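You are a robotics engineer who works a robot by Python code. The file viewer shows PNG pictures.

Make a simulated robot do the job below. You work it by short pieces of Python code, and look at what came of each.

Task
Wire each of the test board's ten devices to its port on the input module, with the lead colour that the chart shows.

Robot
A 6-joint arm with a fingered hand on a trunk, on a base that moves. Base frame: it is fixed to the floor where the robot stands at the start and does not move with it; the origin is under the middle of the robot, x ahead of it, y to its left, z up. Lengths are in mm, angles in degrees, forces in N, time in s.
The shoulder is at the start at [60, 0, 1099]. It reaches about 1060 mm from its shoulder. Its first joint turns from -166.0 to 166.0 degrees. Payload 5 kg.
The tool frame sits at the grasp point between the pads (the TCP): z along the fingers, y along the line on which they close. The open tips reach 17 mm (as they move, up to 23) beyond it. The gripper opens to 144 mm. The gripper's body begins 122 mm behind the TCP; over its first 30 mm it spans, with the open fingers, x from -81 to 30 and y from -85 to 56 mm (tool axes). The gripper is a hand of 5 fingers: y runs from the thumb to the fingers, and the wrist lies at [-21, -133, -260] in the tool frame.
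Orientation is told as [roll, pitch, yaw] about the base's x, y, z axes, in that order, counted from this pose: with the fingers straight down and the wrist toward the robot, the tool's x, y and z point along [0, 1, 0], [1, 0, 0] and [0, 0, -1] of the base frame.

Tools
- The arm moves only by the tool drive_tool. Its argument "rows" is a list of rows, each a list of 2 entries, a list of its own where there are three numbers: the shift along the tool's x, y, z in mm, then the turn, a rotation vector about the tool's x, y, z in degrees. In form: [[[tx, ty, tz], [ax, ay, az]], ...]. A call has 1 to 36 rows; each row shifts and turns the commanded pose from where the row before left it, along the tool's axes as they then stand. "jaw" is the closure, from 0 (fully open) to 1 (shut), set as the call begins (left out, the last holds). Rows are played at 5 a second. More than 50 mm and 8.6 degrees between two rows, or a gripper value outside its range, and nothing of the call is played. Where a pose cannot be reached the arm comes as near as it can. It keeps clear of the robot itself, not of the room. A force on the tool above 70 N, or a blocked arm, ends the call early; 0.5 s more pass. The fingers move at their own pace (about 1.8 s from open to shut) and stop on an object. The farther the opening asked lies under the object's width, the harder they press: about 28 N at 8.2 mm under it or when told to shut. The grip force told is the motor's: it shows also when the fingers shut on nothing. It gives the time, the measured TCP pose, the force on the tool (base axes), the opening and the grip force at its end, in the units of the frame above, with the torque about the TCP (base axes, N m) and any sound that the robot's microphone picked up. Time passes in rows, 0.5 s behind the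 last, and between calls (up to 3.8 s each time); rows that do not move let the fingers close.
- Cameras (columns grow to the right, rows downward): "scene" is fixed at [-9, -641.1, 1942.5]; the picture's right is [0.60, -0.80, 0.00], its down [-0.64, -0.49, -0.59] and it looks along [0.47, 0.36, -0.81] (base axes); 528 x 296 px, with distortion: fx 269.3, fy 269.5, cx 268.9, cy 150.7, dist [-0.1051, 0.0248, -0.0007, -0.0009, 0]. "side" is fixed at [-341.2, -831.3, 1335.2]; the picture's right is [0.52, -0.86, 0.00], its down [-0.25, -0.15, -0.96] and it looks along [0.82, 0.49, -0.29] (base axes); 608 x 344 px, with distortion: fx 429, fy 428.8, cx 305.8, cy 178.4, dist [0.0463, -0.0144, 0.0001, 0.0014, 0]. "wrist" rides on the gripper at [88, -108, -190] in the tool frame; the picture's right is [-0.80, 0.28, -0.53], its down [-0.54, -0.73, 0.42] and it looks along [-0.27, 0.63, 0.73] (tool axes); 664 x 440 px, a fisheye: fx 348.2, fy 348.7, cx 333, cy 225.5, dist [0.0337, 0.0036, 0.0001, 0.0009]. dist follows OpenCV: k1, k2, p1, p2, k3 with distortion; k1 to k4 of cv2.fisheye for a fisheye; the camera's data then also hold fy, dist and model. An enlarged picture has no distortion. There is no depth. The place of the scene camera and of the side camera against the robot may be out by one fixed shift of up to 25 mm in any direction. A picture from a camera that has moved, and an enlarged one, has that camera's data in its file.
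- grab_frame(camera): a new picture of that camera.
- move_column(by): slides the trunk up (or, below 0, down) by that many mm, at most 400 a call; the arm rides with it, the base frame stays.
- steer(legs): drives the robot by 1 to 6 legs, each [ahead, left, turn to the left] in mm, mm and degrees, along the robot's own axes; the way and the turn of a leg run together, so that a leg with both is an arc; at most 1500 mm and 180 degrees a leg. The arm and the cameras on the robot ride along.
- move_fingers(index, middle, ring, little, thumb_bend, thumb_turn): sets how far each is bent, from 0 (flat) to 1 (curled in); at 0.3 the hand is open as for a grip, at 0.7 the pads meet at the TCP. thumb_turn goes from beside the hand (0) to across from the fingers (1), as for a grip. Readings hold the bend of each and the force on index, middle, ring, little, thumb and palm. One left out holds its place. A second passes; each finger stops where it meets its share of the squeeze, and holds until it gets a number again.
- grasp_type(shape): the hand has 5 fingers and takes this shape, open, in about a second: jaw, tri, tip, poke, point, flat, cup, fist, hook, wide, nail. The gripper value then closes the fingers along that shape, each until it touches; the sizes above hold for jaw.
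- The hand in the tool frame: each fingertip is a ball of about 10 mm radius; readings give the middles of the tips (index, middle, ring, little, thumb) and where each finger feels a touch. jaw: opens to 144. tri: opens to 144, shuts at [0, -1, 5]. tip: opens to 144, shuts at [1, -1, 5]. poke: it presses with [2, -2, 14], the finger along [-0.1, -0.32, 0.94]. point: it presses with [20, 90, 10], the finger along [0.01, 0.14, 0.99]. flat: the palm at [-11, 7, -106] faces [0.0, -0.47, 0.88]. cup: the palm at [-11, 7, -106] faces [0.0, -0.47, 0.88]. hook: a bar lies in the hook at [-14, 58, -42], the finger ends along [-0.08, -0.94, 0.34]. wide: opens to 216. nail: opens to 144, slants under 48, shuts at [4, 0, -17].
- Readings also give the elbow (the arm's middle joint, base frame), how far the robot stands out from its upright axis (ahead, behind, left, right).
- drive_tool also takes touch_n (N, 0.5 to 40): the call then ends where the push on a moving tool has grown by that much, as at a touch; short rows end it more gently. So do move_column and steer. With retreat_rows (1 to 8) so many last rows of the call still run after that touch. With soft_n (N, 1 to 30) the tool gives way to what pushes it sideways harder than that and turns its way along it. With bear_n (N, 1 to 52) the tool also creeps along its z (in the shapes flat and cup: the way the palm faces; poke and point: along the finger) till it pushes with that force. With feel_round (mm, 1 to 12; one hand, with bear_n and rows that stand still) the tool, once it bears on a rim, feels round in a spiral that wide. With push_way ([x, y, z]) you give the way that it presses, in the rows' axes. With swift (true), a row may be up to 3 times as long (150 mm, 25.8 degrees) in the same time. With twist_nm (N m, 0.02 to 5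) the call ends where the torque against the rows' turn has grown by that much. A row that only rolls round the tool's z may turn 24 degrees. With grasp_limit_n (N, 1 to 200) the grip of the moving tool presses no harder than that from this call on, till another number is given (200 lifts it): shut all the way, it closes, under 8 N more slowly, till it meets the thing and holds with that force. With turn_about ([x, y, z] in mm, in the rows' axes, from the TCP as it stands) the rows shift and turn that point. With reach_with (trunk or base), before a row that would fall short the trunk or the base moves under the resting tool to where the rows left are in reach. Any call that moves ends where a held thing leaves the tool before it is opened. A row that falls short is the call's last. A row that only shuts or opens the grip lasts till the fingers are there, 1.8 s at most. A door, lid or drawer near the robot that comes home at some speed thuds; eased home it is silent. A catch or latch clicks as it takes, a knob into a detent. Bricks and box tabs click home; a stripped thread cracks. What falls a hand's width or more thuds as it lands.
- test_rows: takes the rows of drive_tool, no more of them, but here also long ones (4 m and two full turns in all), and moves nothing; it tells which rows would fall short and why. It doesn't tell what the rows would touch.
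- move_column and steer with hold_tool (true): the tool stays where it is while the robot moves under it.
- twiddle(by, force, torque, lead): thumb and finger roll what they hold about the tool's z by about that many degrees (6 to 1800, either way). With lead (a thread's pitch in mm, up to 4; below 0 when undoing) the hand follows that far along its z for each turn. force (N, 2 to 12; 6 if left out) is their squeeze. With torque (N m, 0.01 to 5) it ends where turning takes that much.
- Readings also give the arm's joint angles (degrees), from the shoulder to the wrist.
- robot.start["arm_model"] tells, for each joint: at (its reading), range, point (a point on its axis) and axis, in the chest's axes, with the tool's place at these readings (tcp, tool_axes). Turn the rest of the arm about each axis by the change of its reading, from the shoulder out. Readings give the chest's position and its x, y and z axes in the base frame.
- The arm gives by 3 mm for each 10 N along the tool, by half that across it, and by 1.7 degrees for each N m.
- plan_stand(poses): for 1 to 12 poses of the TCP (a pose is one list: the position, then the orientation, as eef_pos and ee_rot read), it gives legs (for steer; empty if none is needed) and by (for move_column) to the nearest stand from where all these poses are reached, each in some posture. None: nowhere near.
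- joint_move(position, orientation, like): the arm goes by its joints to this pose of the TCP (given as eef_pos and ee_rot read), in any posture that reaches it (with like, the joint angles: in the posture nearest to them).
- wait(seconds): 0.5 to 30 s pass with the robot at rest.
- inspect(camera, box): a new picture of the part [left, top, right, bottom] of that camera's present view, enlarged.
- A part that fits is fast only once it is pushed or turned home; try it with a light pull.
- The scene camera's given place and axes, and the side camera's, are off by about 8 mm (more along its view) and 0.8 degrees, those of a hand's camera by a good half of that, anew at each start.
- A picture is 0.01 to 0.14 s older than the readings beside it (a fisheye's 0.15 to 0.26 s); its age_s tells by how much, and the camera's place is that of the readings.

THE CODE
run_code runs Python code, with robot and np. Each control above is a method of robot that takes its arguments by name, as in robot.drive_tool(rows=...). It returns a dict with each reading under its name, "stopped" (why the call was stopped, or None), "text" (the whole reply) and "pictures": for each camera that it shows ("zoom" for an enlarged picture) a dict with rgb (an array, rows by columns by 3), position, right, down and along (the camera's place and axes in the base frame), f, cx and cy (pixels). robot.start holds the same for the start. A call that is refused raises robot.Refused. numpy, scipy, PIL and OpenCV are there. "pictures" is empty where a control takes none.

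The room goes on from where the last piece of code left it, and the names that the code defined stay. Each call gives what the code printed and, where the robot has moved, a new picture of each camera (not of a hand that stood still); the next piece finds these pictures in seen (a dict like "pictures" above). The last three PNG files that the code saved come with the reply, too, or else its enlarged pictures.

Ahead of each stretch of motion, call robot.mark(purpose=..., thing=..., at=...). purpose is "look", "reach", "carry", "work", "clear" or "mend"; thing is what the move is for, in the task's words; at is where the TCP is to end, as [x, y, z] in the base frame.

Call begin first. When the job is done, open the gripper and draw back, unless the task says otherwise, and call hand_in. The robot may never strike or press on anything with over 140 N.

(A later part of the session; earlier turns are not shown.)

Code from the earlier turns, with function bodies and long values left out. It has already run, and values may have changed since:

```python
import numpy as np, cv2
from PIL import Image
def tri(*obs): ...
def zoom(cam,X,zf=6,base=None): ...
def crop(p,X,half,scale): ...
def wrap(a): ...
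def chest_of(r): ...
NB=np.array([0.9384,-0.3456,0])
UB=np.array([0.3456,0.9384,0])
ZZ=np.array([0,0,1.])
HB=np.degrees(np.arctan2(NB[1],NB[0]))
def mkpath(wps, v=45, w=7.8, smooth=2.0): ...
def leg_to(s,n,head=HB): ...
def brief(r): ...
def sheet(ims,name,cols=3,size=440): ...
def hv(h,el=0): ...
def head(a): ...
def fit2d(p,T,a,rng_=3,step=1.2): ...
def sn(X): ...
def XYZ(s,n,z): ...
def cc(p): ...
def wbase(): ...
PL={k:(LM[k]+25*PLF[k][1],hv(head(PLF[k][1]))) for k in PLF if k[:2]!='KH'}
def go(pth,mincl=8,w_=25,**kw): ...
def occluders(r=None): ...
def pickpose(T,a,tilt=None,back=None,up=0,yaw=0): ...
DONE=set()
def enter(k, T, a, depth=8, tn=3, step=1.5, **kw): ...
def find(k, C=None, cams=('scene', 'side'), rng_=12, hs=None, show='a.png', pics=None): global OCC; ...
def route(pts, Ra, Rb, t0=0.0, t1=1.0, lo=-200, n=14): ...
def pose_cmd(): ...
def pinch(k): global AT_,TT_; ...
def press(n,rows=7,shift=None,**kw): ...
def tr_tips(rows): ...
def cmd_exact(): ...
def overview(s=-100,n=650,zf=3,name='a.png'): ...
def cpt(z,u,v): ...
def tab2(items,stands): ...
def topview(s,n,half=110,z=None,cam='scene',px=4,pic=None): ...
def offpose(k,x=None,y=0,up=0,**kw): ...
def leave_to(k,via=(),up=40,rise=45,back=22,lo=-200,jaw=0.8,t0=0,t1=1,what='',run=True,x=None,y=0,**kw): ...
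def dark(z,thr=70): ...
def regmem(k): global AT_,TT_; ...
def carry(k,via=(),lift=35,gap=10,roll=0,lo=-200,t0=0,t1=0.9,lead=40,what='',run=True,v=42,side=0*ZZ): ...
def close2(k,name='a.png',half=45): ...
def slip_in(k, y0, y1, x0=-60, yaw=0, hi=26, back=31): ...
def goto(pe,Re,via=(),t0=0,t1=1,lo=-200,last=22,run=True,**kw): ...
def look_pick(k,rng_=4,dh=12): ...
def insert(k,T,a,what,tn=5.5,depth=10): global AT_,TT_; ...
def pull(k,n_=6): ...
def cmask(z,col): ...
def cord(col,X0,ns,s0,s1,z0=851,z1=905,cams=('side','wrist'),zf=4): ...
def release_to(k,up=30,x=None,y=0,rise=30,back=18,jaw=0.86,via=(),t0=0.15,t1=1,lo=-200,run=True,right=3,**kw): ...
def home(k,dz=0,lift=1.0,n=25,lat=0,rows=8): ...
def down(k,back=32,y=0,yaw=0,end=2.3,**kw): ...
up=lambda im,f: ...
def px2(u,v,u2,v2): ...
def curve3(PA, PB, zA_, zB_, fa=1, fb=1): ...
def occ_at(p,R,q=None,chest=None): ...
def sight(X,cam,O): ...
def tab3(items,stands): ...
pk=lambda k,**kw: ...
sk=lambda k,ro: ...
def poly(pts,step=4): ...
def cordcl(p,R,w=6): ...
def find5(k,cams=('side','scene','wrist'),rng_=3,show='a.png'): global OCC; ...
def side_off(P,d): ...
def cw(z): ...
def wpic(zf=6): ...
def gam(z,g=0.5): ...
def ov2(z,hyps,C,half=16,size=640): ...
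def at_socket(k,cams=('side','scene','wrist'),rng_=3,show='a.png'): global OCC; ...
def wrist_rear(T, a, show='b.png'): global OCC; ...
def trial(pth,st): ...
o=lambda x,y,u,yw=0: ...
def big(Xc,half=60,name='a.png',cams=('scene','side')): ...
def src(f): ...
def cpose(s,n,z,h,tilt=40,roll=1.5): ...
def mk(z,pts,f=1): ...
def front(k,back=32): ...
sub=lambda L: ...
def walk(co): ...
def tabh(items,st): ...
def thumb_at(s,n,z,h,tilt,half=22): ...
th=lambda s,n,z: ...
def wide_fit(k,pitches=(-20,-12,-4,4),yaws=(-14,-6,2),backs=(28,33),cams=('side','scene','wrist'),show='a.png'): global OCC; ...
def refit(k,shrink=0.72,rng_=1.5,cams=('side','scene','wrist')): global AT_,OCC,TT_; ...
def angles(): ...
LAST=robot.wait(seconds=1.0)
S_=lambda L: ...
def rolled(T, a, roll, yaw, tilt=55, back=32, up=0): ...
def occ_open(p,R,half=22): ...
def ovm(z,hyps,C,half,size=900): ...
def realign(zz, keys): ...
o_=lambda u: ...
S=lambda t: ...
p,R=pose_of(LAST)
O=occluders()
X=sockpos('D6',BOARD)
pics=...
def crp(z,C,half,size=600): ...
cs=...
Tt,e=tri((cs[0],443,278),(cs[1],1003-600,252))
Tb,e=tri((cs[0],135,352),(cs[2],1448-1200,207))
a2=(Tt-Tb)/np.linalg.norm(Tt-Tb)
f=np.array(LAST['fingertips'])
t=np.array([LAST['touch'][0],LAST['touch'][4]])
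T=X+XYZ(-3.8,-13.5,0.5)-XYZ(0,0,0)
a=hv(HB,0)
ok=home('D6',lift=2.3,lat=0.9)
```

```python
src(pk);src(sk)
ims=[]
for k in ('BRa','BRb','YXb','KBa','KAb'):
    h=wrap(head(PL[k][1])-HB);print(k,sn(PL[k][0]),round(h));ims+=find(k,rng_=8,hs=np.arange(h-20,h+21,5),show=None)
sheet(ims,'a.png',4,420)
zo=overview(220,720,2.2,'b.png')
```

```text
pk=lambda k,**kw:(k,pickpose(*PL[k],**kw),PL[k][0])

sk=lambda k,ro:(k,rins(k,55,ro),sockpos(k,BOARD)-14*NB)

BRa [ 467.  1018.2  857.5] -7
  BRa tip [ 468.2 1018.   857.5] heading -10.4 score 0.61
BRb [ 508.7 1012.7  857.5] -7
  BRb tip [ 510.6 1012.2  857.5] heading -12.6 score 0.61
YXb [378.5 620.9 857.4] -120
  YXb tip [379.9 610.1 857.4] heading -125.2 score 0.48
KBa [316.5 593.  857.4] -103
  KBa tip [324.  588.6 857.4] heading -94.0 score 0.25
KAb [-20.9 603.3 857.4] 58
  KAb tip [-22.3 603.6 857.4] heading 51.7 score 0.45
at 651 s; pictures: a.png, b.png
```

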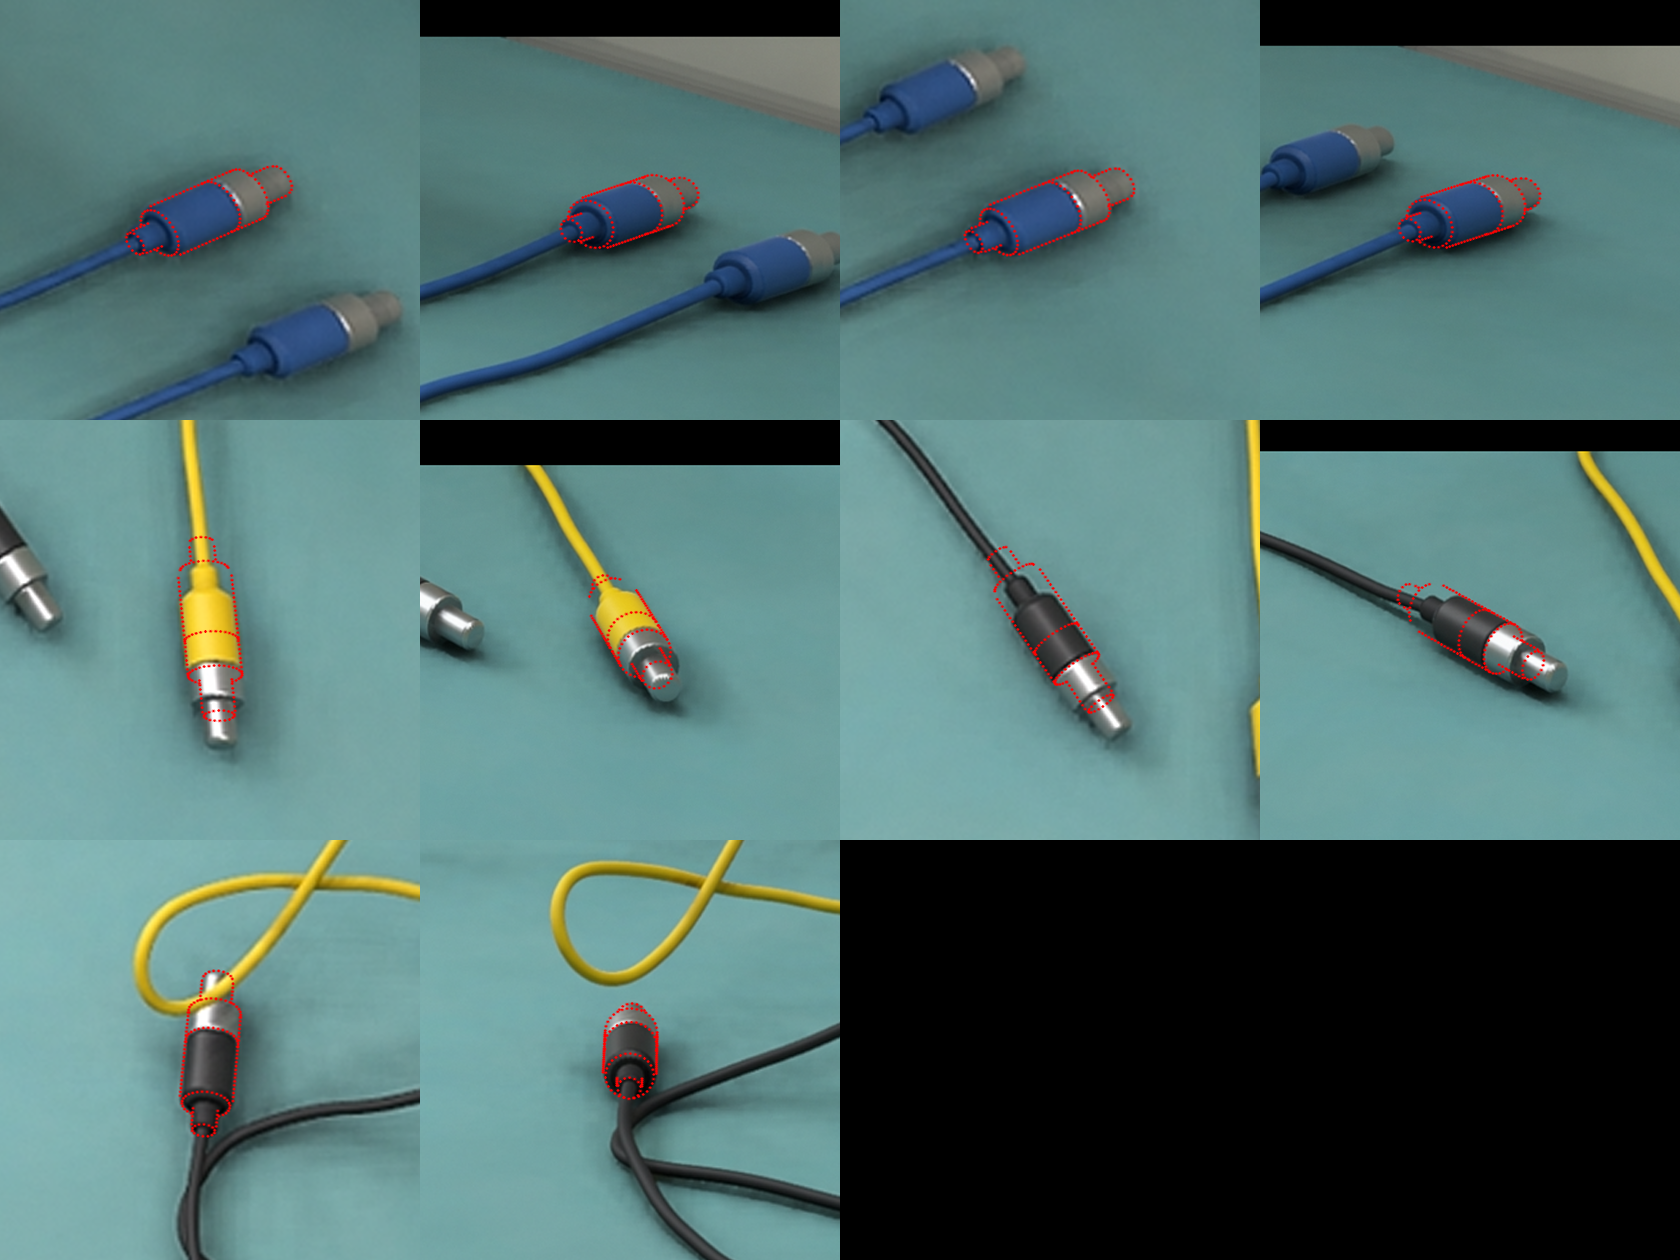

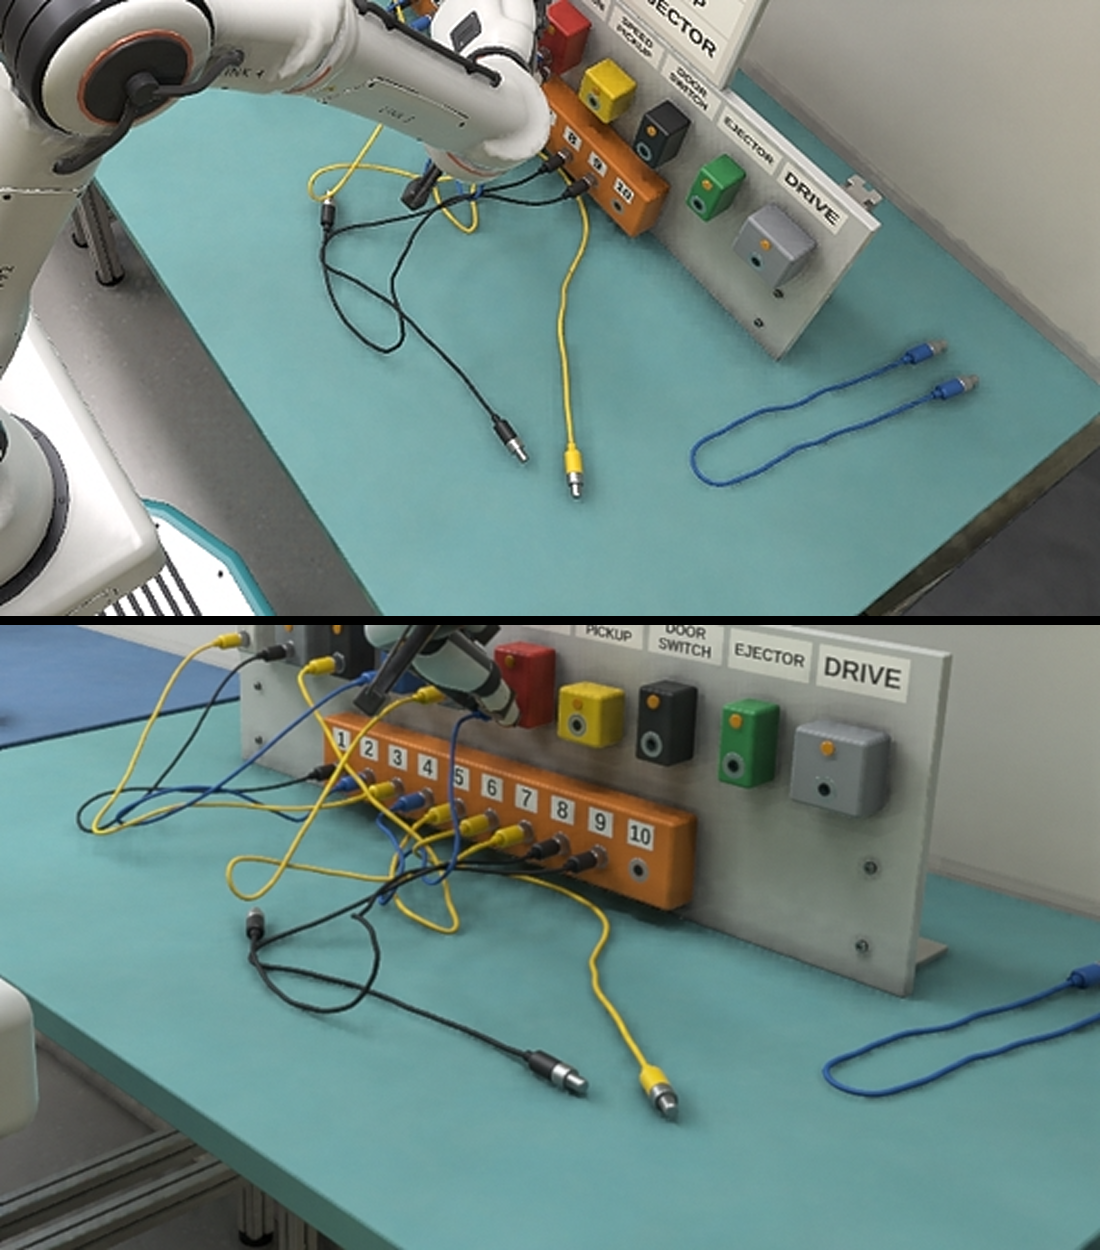

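```python
ims=[]
for k in ('YXb','KBa'):
    T_,a_=PL[k];PL[k]=(T_+10*a_,a_);h=wrap(head(a_)-HB);ims+=find(k,rng_=6,hs=np.arange(h-12,h+13,4),show=None)
sheet(ims,'a.png',4,420)
zb=big(XYZ(80,660,885),130,'b.png')
wb=wbase();zw=cc(zoom('wrist',XYZ(75,700,890),2.5,wb));Image.fromarray(gam(zw,0.6)['rgb']).resize((1100,1100)).save('c.png')
```

```text
YXb tip [387.2 605.4 857.4] heading -124.3 score 0.55
  KBa tip [333.8 588.2 857.4] heading -93.0 score 0.41
at 651 s; pictures: a.png, b.png, c.png
```

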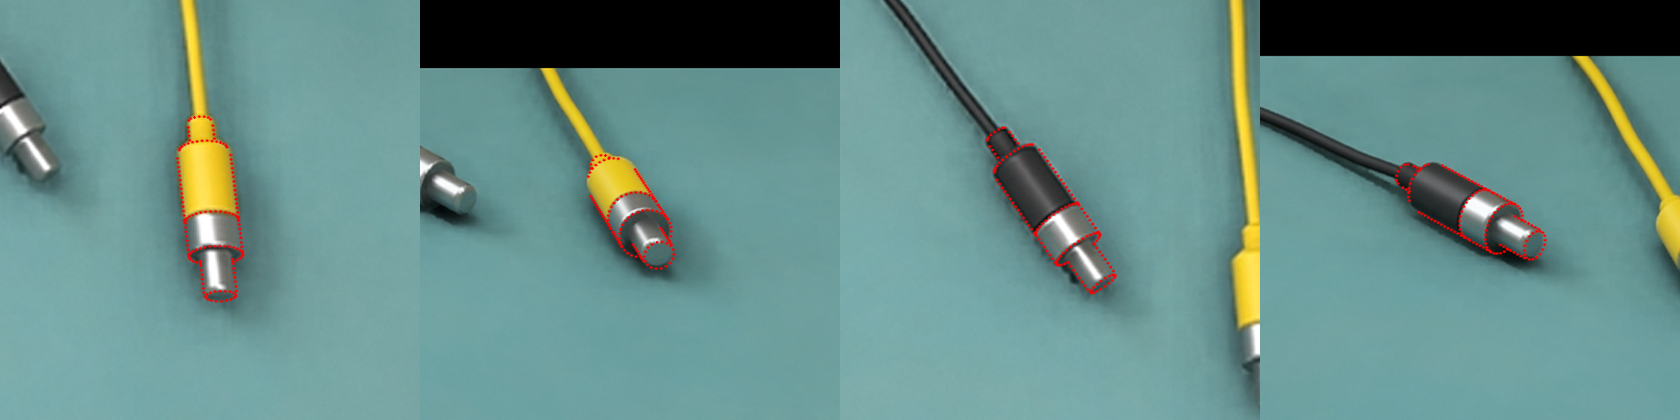

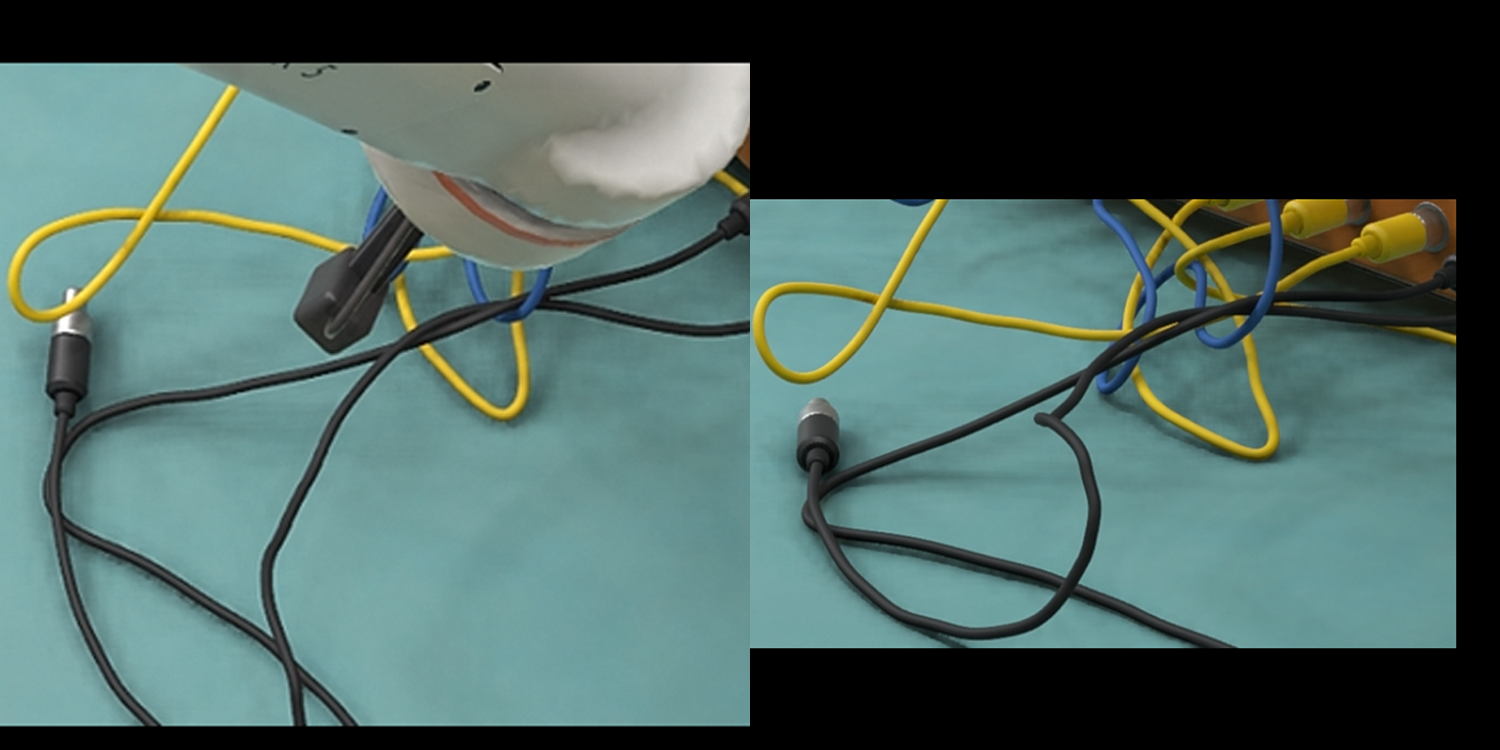

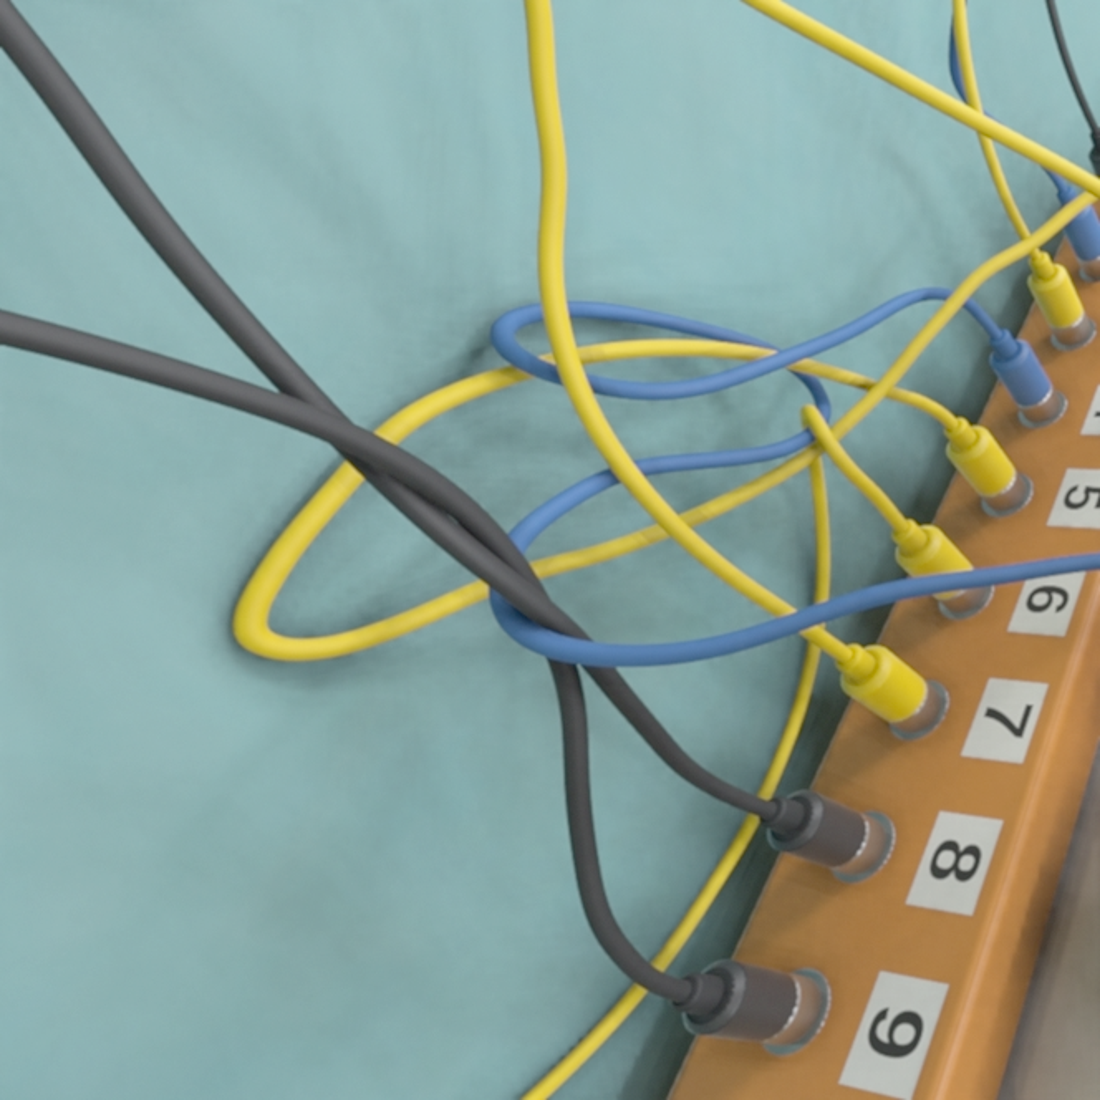

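```python
items=[pk('BRb'),sk('P10',8),pk('KAb'),sk('D7',0),pk('YXb'),sk('D8',-10),pk('BRa'),sk('D9',-15),pk('KBa'),sk('D10',-15)]
print(sn(chest_of(LAST)[0]))
tab3(items,[(151,72,1098.7),(160,150,1098.7),(220,110,1098.7),(280,110,1098.7),(280,72,1098.7),(340,72,1098.7),(400,72,1098.7)])
```

```text
[ 152.    74.  1176.5]
(151, 72, 1098.7) BRb[24|-91 -72 38] c24 v84/12 P10[108|-64 -69 -4] c31 v69/22 KAb[120|-91 -88 -13] c24 v-45/100 D7[113|-74 -53 2] c32 v42/79 YXb[110|122 -77 -78] c24 v254/288 D8[110|-86 -50 3] c32 v31/103 BRa[34|-89 -70 32] c12 v80/15 D9[106|-93 -52 4] c32 v27/109 KBa[139|87 -66 -65]! c24 v242/289 D10[100|-95 -59 6] c32 v27/100
(160, 150, 1098.7) BRb[61|-83 -69 16] c24 v77/19 P10[122|-62 -71 -10] c31 v43/24 KAb[134|-91 -84 -21] c24 v-20/101 D7[127|-70 -54 -2] c32 v40/80 YXb[125|120 -77 -71] c24 v243/288 D8[124|-83 -50 -2] c32 v29/104 BRa[66|-82 -68 14] c12 v74/22 D9[120|-90 -53 -1] c32 v25/111 KBa[150|90 -70 -57]! c24 v238/262 D10[114|-93 -61 0] c32 v25/102
(220, 110, 1098.7) BRb[62|-82 -63 15] c24 v79/18 P10[119|-56 -66 -12] c31 v49/23 KAb[129|-85 -81 -18] c24 v-40/94 D7[121|-67 -46 -3] c32 v41/78 YXb[116|130 -81 -73] c24 v213/271 D8[120|-81 -43 -1] c32 v30/102 BRa[65|-80 -62 13] c12 v76/20 D9[117|-89 -45 0] c32 v26/109 KBa[141|101 -71 -63]! c24 v215/238 D10[113|-92 -53 1] c32 v27/100
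(280, 110, 1098.7) BRb[72|-77 -58 8] c24 v79/19 P10[121|-49 -62 -15] c31 v43/22 KAb[129|-78 -77 -19] c24 v-53/55 D7[121|-61 -40 -7] c32 v42/77 YXb[112|138 -86 -71] c24 v179/222 D8[121|-77 -36 -4] c32 v30/101 BRa[74|-76 -57 7] c12 v76/21 D9[120|-87 -39 -1] c32 v26/108 KBa[136|112 -74 -65] c24 v183/191 D10[117|-90 -47 0] c32 v27/100
(280, 72, 1098.7) BRb[61|-81 -57 15] c24 v81/17 P10[114|-51 -60 -12] c31 v59/21 KAb[122|-80 -78 -15] c24 v-51/84 D7[114|-64 -40 -4] c32 v43/76 YXb[105|138 -87 -75] c24 v187/245 D8[114|-80 -36 0] c32 v31/100 BRa[63|-80 -57 13] c12 v78/19 D9[113|-89 -38 1] c32 v27/107 KBa[131|110 -72 -69] c24 v194/215 D10[110|-91 -46 2] c32 v28/99
(340, 72, 1098.7) BRb[69|-76 -53 8] c24 v81/18 P10[115|-45 -56 -16] c31 v53/21 KAb[120|-75 -74 -15] c24 v-37/47 D7[112|-59 -34 -7] c32 v43/75 YXb[101|145 -92 -73] c24 v155/197 D8[113|-77 -29 -2] c32 v31/99 BRa[70|-75 -52 8] c12 v79/19 D9[113|-87 -32 0] c32 v27/105 KBa[125|120 -76 -70] c24 v165/170 D10[112|-89 -40 1] c32 v29/98
(400, 72, 1098.7) BRb[75|-71 -48 3] c24 v82/18 P10[114|-38 -52 -20] c31 v48/20 KAb[117|-70 -70 -14] c24 v-14/12 D7[109|-54 -28 -12] c32 v44/73 YXb[95|152 -98 -72] c24 v124/151 D8[111|-74 -23 -4] c32 v31/97 BRa[75|-71 -47 2] c12 v79/20 D9[113|-85 -25 0] c32 v27/104 KBa[118|128 -80 -72] c24 v138/124 D10[113|-88 -33 0] c32 v30/97
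at 651 s; pictures: none, as the robot has not moved
```

```python
zc=sn(chest_of(LAST)[0])[2]
tab3(items,[(152,74,zc),(220,110,zc),(280,110,zc),(280,74,zc),(320,74,zc),(340,90,zc)])
print(LAST['text'][-1500:])
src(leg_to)
```

```text
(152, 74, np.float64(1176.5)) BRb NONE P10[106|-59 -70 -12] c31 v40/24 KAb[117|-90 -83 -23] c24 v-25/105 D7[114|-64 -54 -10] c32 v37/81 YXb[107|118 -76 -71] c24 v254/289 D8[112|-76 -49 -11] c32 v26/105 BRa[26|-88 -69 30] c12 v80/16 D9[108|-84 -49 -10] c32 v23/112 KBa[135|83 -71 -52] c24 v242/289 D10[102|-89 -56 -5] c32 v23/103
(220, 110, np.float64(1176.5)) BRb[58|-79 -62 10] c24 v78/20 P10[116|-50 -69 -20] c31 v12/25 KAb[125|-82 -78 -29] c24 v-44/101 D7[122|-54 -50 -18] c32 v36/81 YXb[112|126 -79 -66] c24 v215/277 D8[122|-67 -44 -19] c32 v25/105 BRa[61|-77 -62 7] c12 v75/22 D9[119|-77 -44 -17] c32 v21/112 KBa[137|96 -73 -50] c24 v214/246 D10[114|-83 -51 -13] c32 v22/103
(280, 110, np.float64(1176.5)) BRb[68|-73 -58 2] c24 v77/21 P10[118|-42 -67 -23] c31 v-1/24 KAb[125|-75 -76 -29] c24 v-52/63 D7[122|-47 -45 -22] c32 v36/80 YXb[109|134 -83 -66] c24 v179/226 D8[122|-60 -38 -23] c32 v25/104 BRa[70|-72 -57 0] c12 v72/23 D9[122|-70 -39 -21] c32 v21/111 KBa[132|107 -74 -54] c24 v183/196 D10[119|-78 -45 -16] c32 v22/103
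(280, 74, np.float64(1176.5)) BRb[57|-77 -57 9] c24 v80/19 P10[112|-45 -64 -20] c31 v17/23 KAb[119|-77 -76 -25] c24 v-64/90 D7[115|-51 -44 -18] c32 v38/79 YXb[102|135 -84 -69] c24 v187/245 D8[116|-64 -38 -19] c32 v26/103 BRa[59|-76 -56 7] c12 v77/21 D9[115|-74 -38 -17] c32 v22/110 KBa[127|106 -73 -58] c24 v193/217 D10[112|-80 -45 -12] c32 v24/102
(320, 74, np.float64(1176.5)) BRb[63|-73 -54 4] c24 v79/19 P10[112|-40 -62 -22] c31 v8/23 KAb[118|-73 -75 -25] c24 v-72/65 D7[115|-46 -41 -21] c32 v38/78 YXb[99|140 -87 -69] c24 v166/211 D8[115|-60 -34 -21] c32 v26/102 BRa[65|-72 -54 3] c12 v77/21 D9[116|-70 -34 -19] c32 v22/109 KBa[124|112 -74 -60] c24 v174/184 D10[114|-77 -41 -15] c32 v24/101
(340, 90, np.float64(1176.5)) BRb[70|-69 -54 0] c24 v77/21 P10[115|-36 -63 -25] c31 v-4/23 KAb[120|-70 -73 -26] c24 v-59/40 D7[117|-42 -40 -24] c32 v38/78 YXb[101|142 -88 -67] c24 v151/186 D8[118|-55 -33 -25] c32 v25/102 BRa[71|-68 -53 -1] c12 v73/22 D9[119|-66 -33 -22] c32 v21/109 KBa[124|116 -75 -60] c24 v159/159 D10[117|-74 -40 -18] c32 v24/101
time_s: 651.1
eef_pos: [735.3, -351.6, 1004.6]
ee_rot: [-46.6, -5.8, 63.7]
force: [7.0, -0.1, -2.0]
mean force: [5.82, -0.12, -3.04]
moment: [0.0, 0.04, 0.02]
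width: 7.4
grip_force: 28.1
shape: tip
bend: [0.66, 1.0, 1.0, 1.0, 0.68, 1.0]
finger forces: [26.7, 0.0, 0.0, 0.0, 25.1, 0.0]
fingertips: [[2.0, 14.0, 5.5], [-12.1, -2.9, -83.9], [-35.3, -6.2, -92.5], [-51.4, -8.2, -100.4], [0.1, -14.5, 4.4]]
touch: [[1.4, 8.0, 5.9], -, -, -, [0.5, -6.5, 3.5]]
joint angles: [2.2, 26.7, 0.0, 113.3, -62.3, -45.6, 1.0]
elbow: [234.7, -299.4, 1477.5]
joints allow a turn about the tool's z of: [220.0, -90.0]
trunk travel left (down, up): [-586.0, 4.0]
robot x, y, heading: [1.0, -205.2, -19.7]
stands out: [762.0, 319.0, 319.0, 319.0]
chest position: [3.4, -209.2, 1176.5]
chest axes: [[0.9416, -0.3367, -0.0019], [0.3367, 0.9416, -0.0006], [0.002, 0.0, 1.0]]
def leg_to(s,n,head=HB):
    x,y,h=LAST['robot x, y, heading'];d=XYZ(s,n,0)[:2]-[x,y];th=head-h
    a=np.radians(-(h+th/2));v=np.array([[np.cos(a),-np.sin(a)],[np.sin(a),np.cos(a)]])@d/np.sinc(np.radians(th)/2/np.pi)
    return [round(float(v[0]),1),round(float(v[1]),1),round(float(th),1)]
at 651 s; pictures: none, as the robot has not moved
```

```python
p,R=pose_cmd();k='BRb'
pg,Rg_=offpose(k,-32,0,26)
p1=p+30*ZZ-18*NB-3*UB;pm=XYZ(350,750,985)
wps=[(p,R),(p+6*ZZ-2*NB-1.5*UB,R,5),(p1,R,14)]+route([p1,XYZ(110,765,1035),pm],R,Rg_,0.1,1)[1:]
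pth=mkpath(wps,45,8,2)
robot.mark(purpose='reach',thing='blue lead for port 10, first plug',at=pickpose(*PL[k])[0].round().tolist())
go(pth,w_=14,jaw=0.85)
LAST=robot.steer(legs=[leg_to(272,74,HB)]);brief(LAST);print(sn(chest_of(LAST)[0]))
goto(pg,Rg_,via=[XYZ(498,860,945)],w_=10)
look_pick(k)
```

```text
rows 13 ik True q end [ 36.5  30.8 113.7 -70.1 -65.4  -8. ] limit margin 25 (J3) min|J5| 46 max step 5 clear 22 devices #6
t 654.7 stopped None | sn [348.5 750.3 985.3] rpy [-55.1, -1.6, 57.9] | F [0.0, -0.3, -0.1] M [0.01, 0.0, 0.0] | w 19.2 grip 0.1 ff [0.0, 0.0, 0.1, 0.1, 0.0, 0.0] | q [ 36.4  31.1 113.3 -70.2 -65.6  -7.7]
   err [-1.5  0.3  0.3] 0.29
t 656.2 stopped None | sn [470.6 753.4 985.8] rpy [-55.2, -1.5, 57.6] | F [0.2, 0.5, -0.2] M [0.01, 0.0, 0.01] | w 19.2 grip 0.0 ff [0.1, 0.1, 0.1, 0.0, 0.0, 0.1] | q [ 36.3  31.  113.5 -70.1 -65.2  -8. ]
[ 273.5   75.4 1176.9]
rows 9 ik True q end [ 27.4  68.4  58.9 -79.1 -58.1  11.5] limit margin 33 (J3) min|J5| 58 max step 10 clear 35 board #3
t 658.6 stopped None | sn [501.9 976.8 886.5] rpy [-54.8, -1.4, 57.7] | F [-0.4, 0.6, 0.3] M [0.02, 0.01, 0.02] | w 19.2 grip 0.1 ff [0.0, 0.0, 0.0, 0.0, 0.0, 0.0] | q [ 27.4  68.5  58.9 -79.2 -58.1  11.6]
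   err [-0.4 -0.1 -1.9] 0.23
  BRb tip [ 509.5 1012.8  857.5] heading -10.1 score 0.19
   pinch centre: 32.6 behind the tip, -0.5 right of the axis, yaw -2.4
at 659 s; pictures: scene, wrist, side, a.png
```

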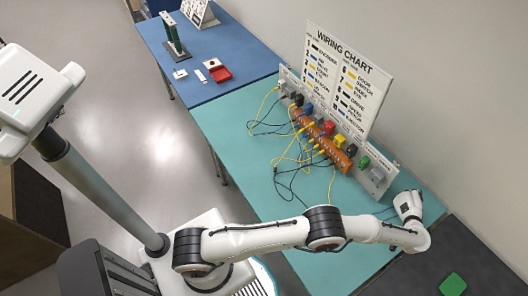

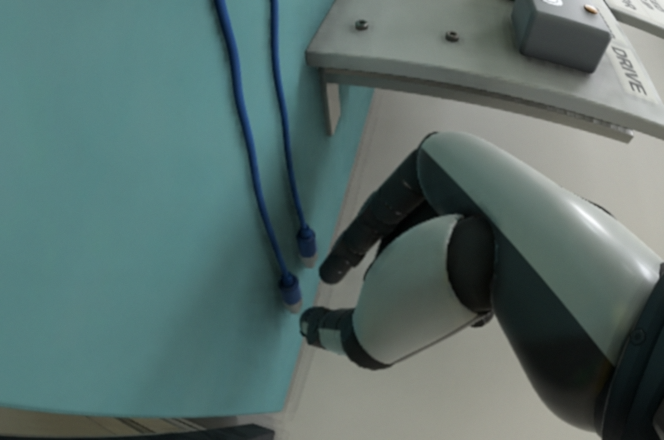

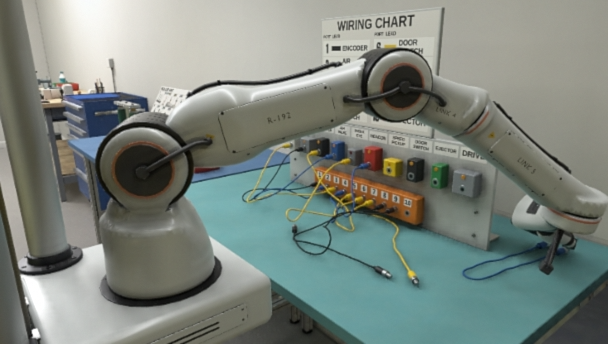

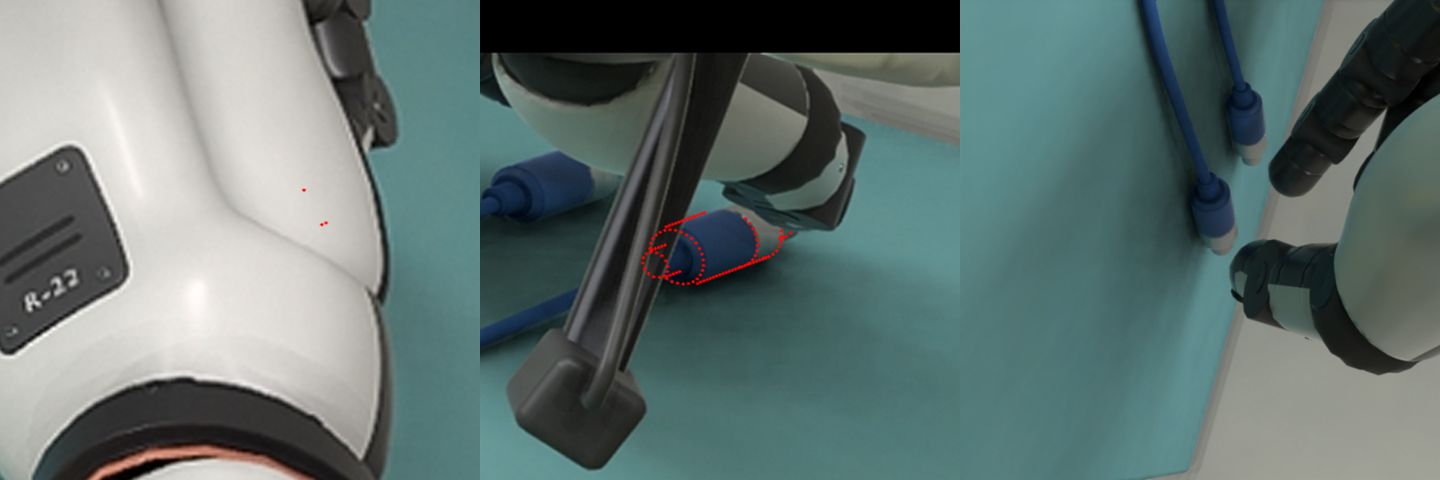

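```python
T0=XYZ(510.6,1012.2,857.4);a0=hv(HB-12.0);OCC=occluders()
z=gam(wpic(4),0.6);T1,uv,s_,x=fit2d(z,T0,a0,6,1.0);print(sn(T1)-sn(T0),s_)
Image.fromarray(ovm(z,[(T0,a0,(255,0,0)),(T1,a0,(0,255,0))],T0-30*a0+10*ZZ,45,800)).save('a.png')
```

```text
[-0.2  0.3  1.1] 0.4592128266343272
at 659 s; pictures: a.png
```

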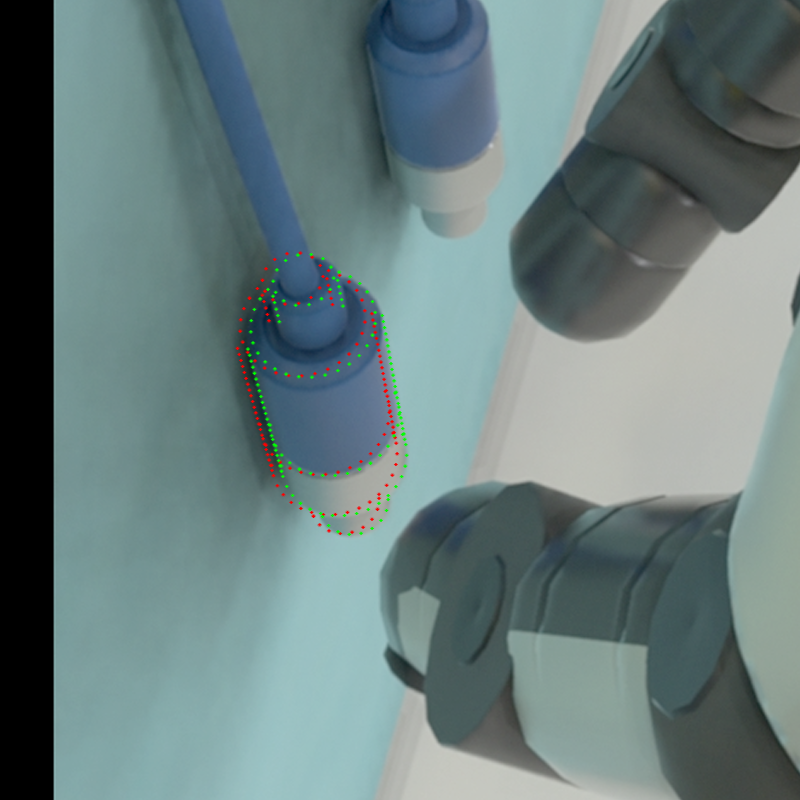

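```python
PL['BRb']=(T0,a0)
down('BRb',32)
print(pinch('BRb'));print(angles())
Image.fromarray(gam(wpic(4),0.6)['rgb']).save('a.png')
```

```text
rows 6 ik True q end [ 27.6  71.2  57.  -78.6 -58.7  10.5] limit margin 47 (J2) min|J5| 58 max step 1 clear 27 table #25
t 660.2 stopped None | sn [503.  977.2 863.9] rpy [-54.8, -1.5, 58.3] | F [-0.1, 0.0, 0.5] M [-0.04, -0.01, 0.0] | w 19.2 grip 0.0 ff [0.0, 0.0, 0.0, 0.1, 0.2, 0.1] | q [ 27.6  71.5  56.6 -78.9 -58.7  11. ]
   err [ 0.4  0.4 -0.8] 0.21
   tips [ 1.  21.2  6.6] [ -1.4 -21.6   3.8] height [10.  12.4]
t 662.4 stopped None | sn [502.4 977.  864.4] rpy [-55.4, -1.6, 58.3] | F [-1.6, 1.3, 8.0] M [0.04, -0.06, 0.05] | w 9.6 grip 5.0 ff [9.9, 0.1, 0.0, 0.0, 5.9, 0.0] | q [ 27.7  72.   56.1 -78.4 -59.   10.4]
   touch [[3.4, 10.7, 12.2], None, None, None, [2.1, -10.2, 6.0]]
   tips [ 0.8 13.4  5.4] [ -1.1 -16.5   4.6] height [11.2 12.4]
   touch-tip [ 2.6 -2.7  6.8] [3.2 6.3 1.4] tips apart 30.0
True
[65.8, 28.6]
at 662 s; pictures: scene, wrist, side, a.png
```

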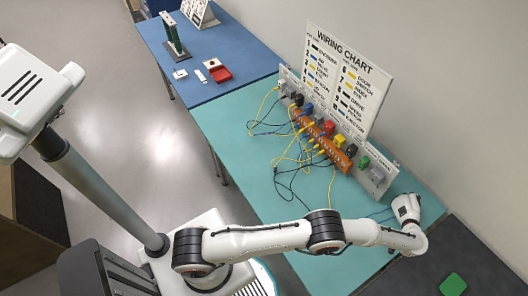

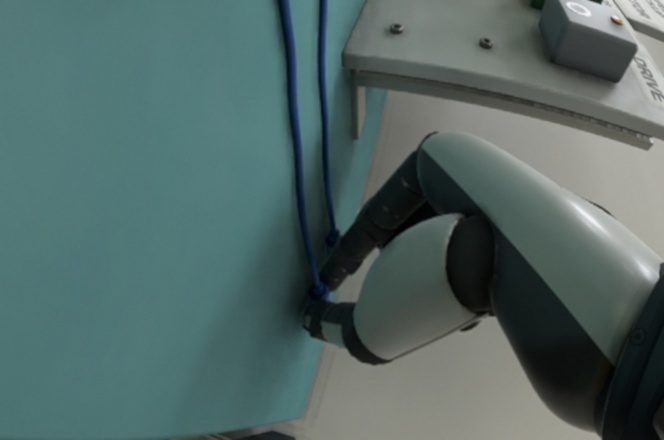

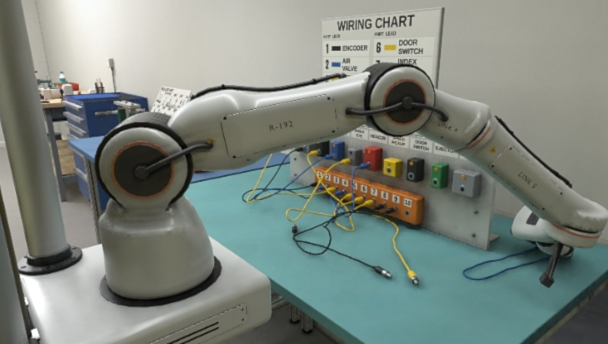

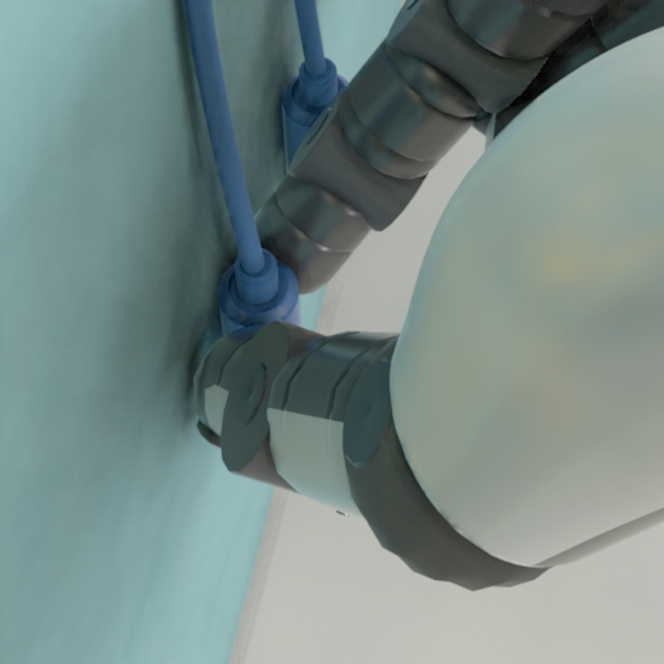

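```python
regmem('BRb')
carry('P10',via=[XYZ(497,860,925),XYZ(470,765,935),XYZ(380,735,935),XYZ(260,735,920)],roll=8,lift=40,lead=35,what='blue lead, plug for port 10')
print(angles())
T,a=at_socket('P10',rng_=4)
```

```text
in hand [-14.8  -1.   33.7] [-0.6 -0.   0.8]
rows 20 ik True q end [  7.8  41.7 116.6 -44.2 -66.7 -22.4] limit margin 23 (J3) min|J5| 59 max step 9 clear 21 table #25
t 667.2 stopped None | sn [179.6 784.  901.7] rpy [-55.2, -7.7, 70.2] | F [0.4, 0.0, -0.3] M [0.03, -0.01, -0.01] | w 8.3 grip 14.1 ff [12.2, 0.0, 0.0, 0.1, 13.1, 0.0] | q [  7.8  41.4 116.9 -44.4 -66.3 -22.4]
   err [-0.4 -1.4 -0.2] 0.37
   touch [[3.3, 6.0, 6.5], None, None, None, [1.9, -7.9, 5.6]]
   touch-tip [ 1.1 -7.1  1. ] [1.  8.  1.5] tips apart 29.1
[11.7, 11.8]
   sockets side []
   sockets scene [('P10', [-0.5, -0.1], 0.81), ('D8', [-0.1, 0.2], 0.55), ('D9', [-0.2, -0.0], 0.72)]
   in hand: tip [-15.2  -2.1  35.3] tilt 55.8 yaw -2.9 pinch 34.6 behind tip, axis off pinch [2.7 1.  1.9] [0.53, 0.41, 0.58] [5, 52, 71]
   tip minus socket (s,n,z) [ 0.7 -9.9 -1. ] axis: right 2.8 up -1.0 deg
at 667 s; pictures: scene, wrist, side, a.png
```

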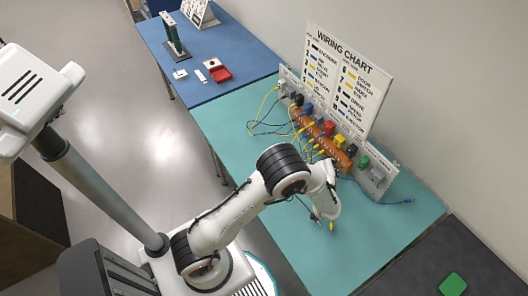

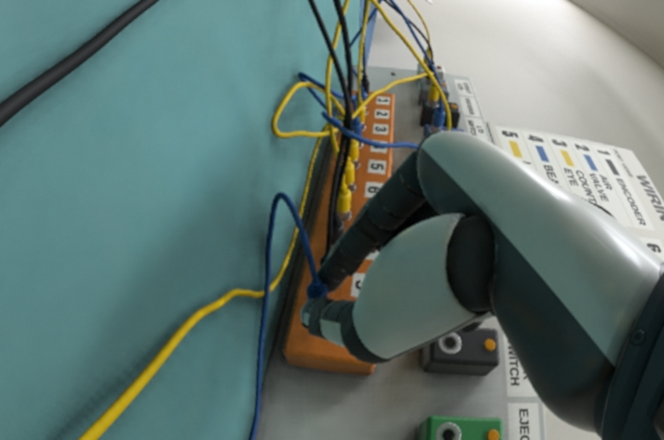

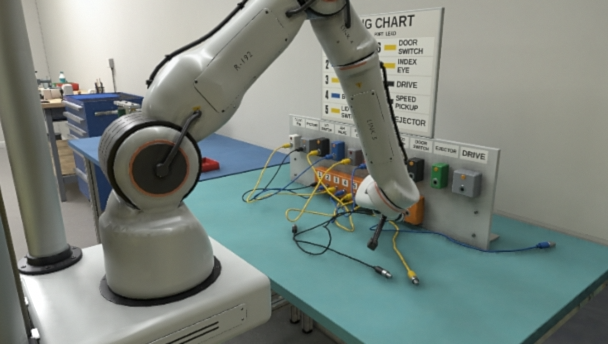

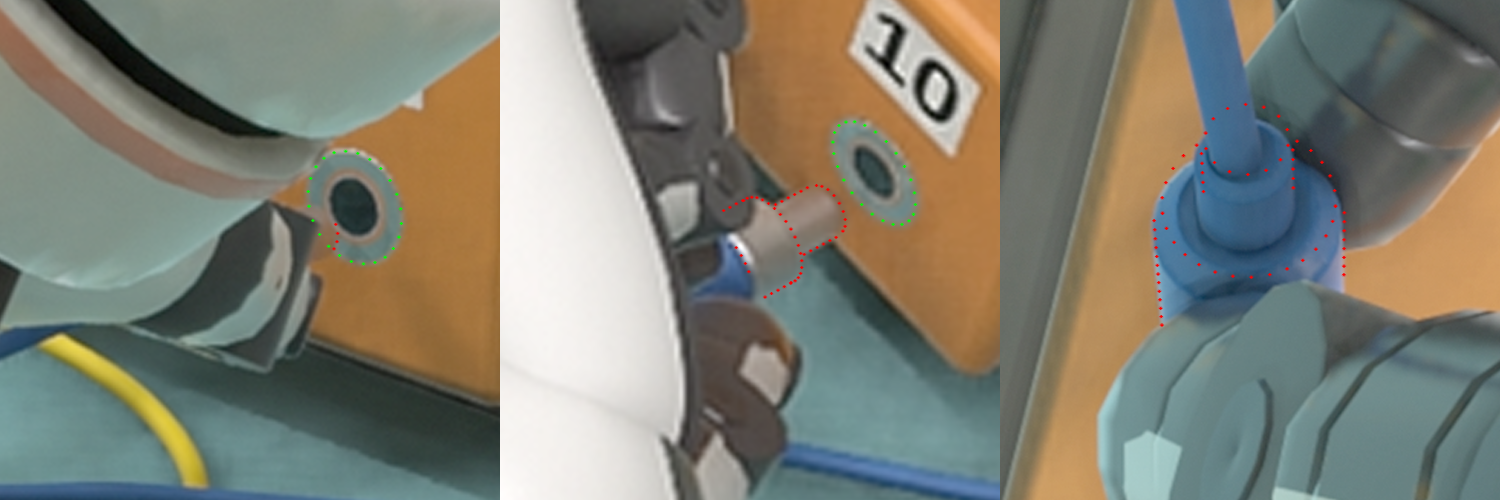

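```python
a=hv(HB-1.5,-1.0)
insert('P10',T,a,'blue lead into port 10',tn=6.5);print(angles())
```

```text
rows 11 ik True q end [  7.9  43.7 112.8 -46.4 -66.7 -21.1] limit margin 30 (J3) min|J5| 66 max step 1 clear 38 devices #8
t 670.5 stopped stopped in row 11: the force on the tool changed by as much as was asked; the commanded pose now lies on the row's line, as far along as the tool got | sn [179.6 800.  902.2] rpy [-56.2, -7.9, 71.9] | F [-2.3, 0.0, 0.1] M [-0.01, -0.04, -0.04] | w 7.4 grip 13.9 ff [12.4, 0.0, 0.0, 0.0, 13.4, 0.0] | q [  8.3  43.3 113.4 -46.6 -67.2 -21. ]
   err [-0.3 -3.2  0.1] 0.22
   touch [[2.3, 5.4, 7.4], None, None, None, [2.1, -8.4, 5.6]]
   tip by the readings [-0.3  6.3  0.1]
   touch-tip [ 0.1 -7.7  1.9] [1.2 7.5 1.5] tips apart 29.1
   F [ 0.8 -2.2  0.1]
[8.4, 13.7]
at 670 s; pictures: scene, wrist, side, a.png
```

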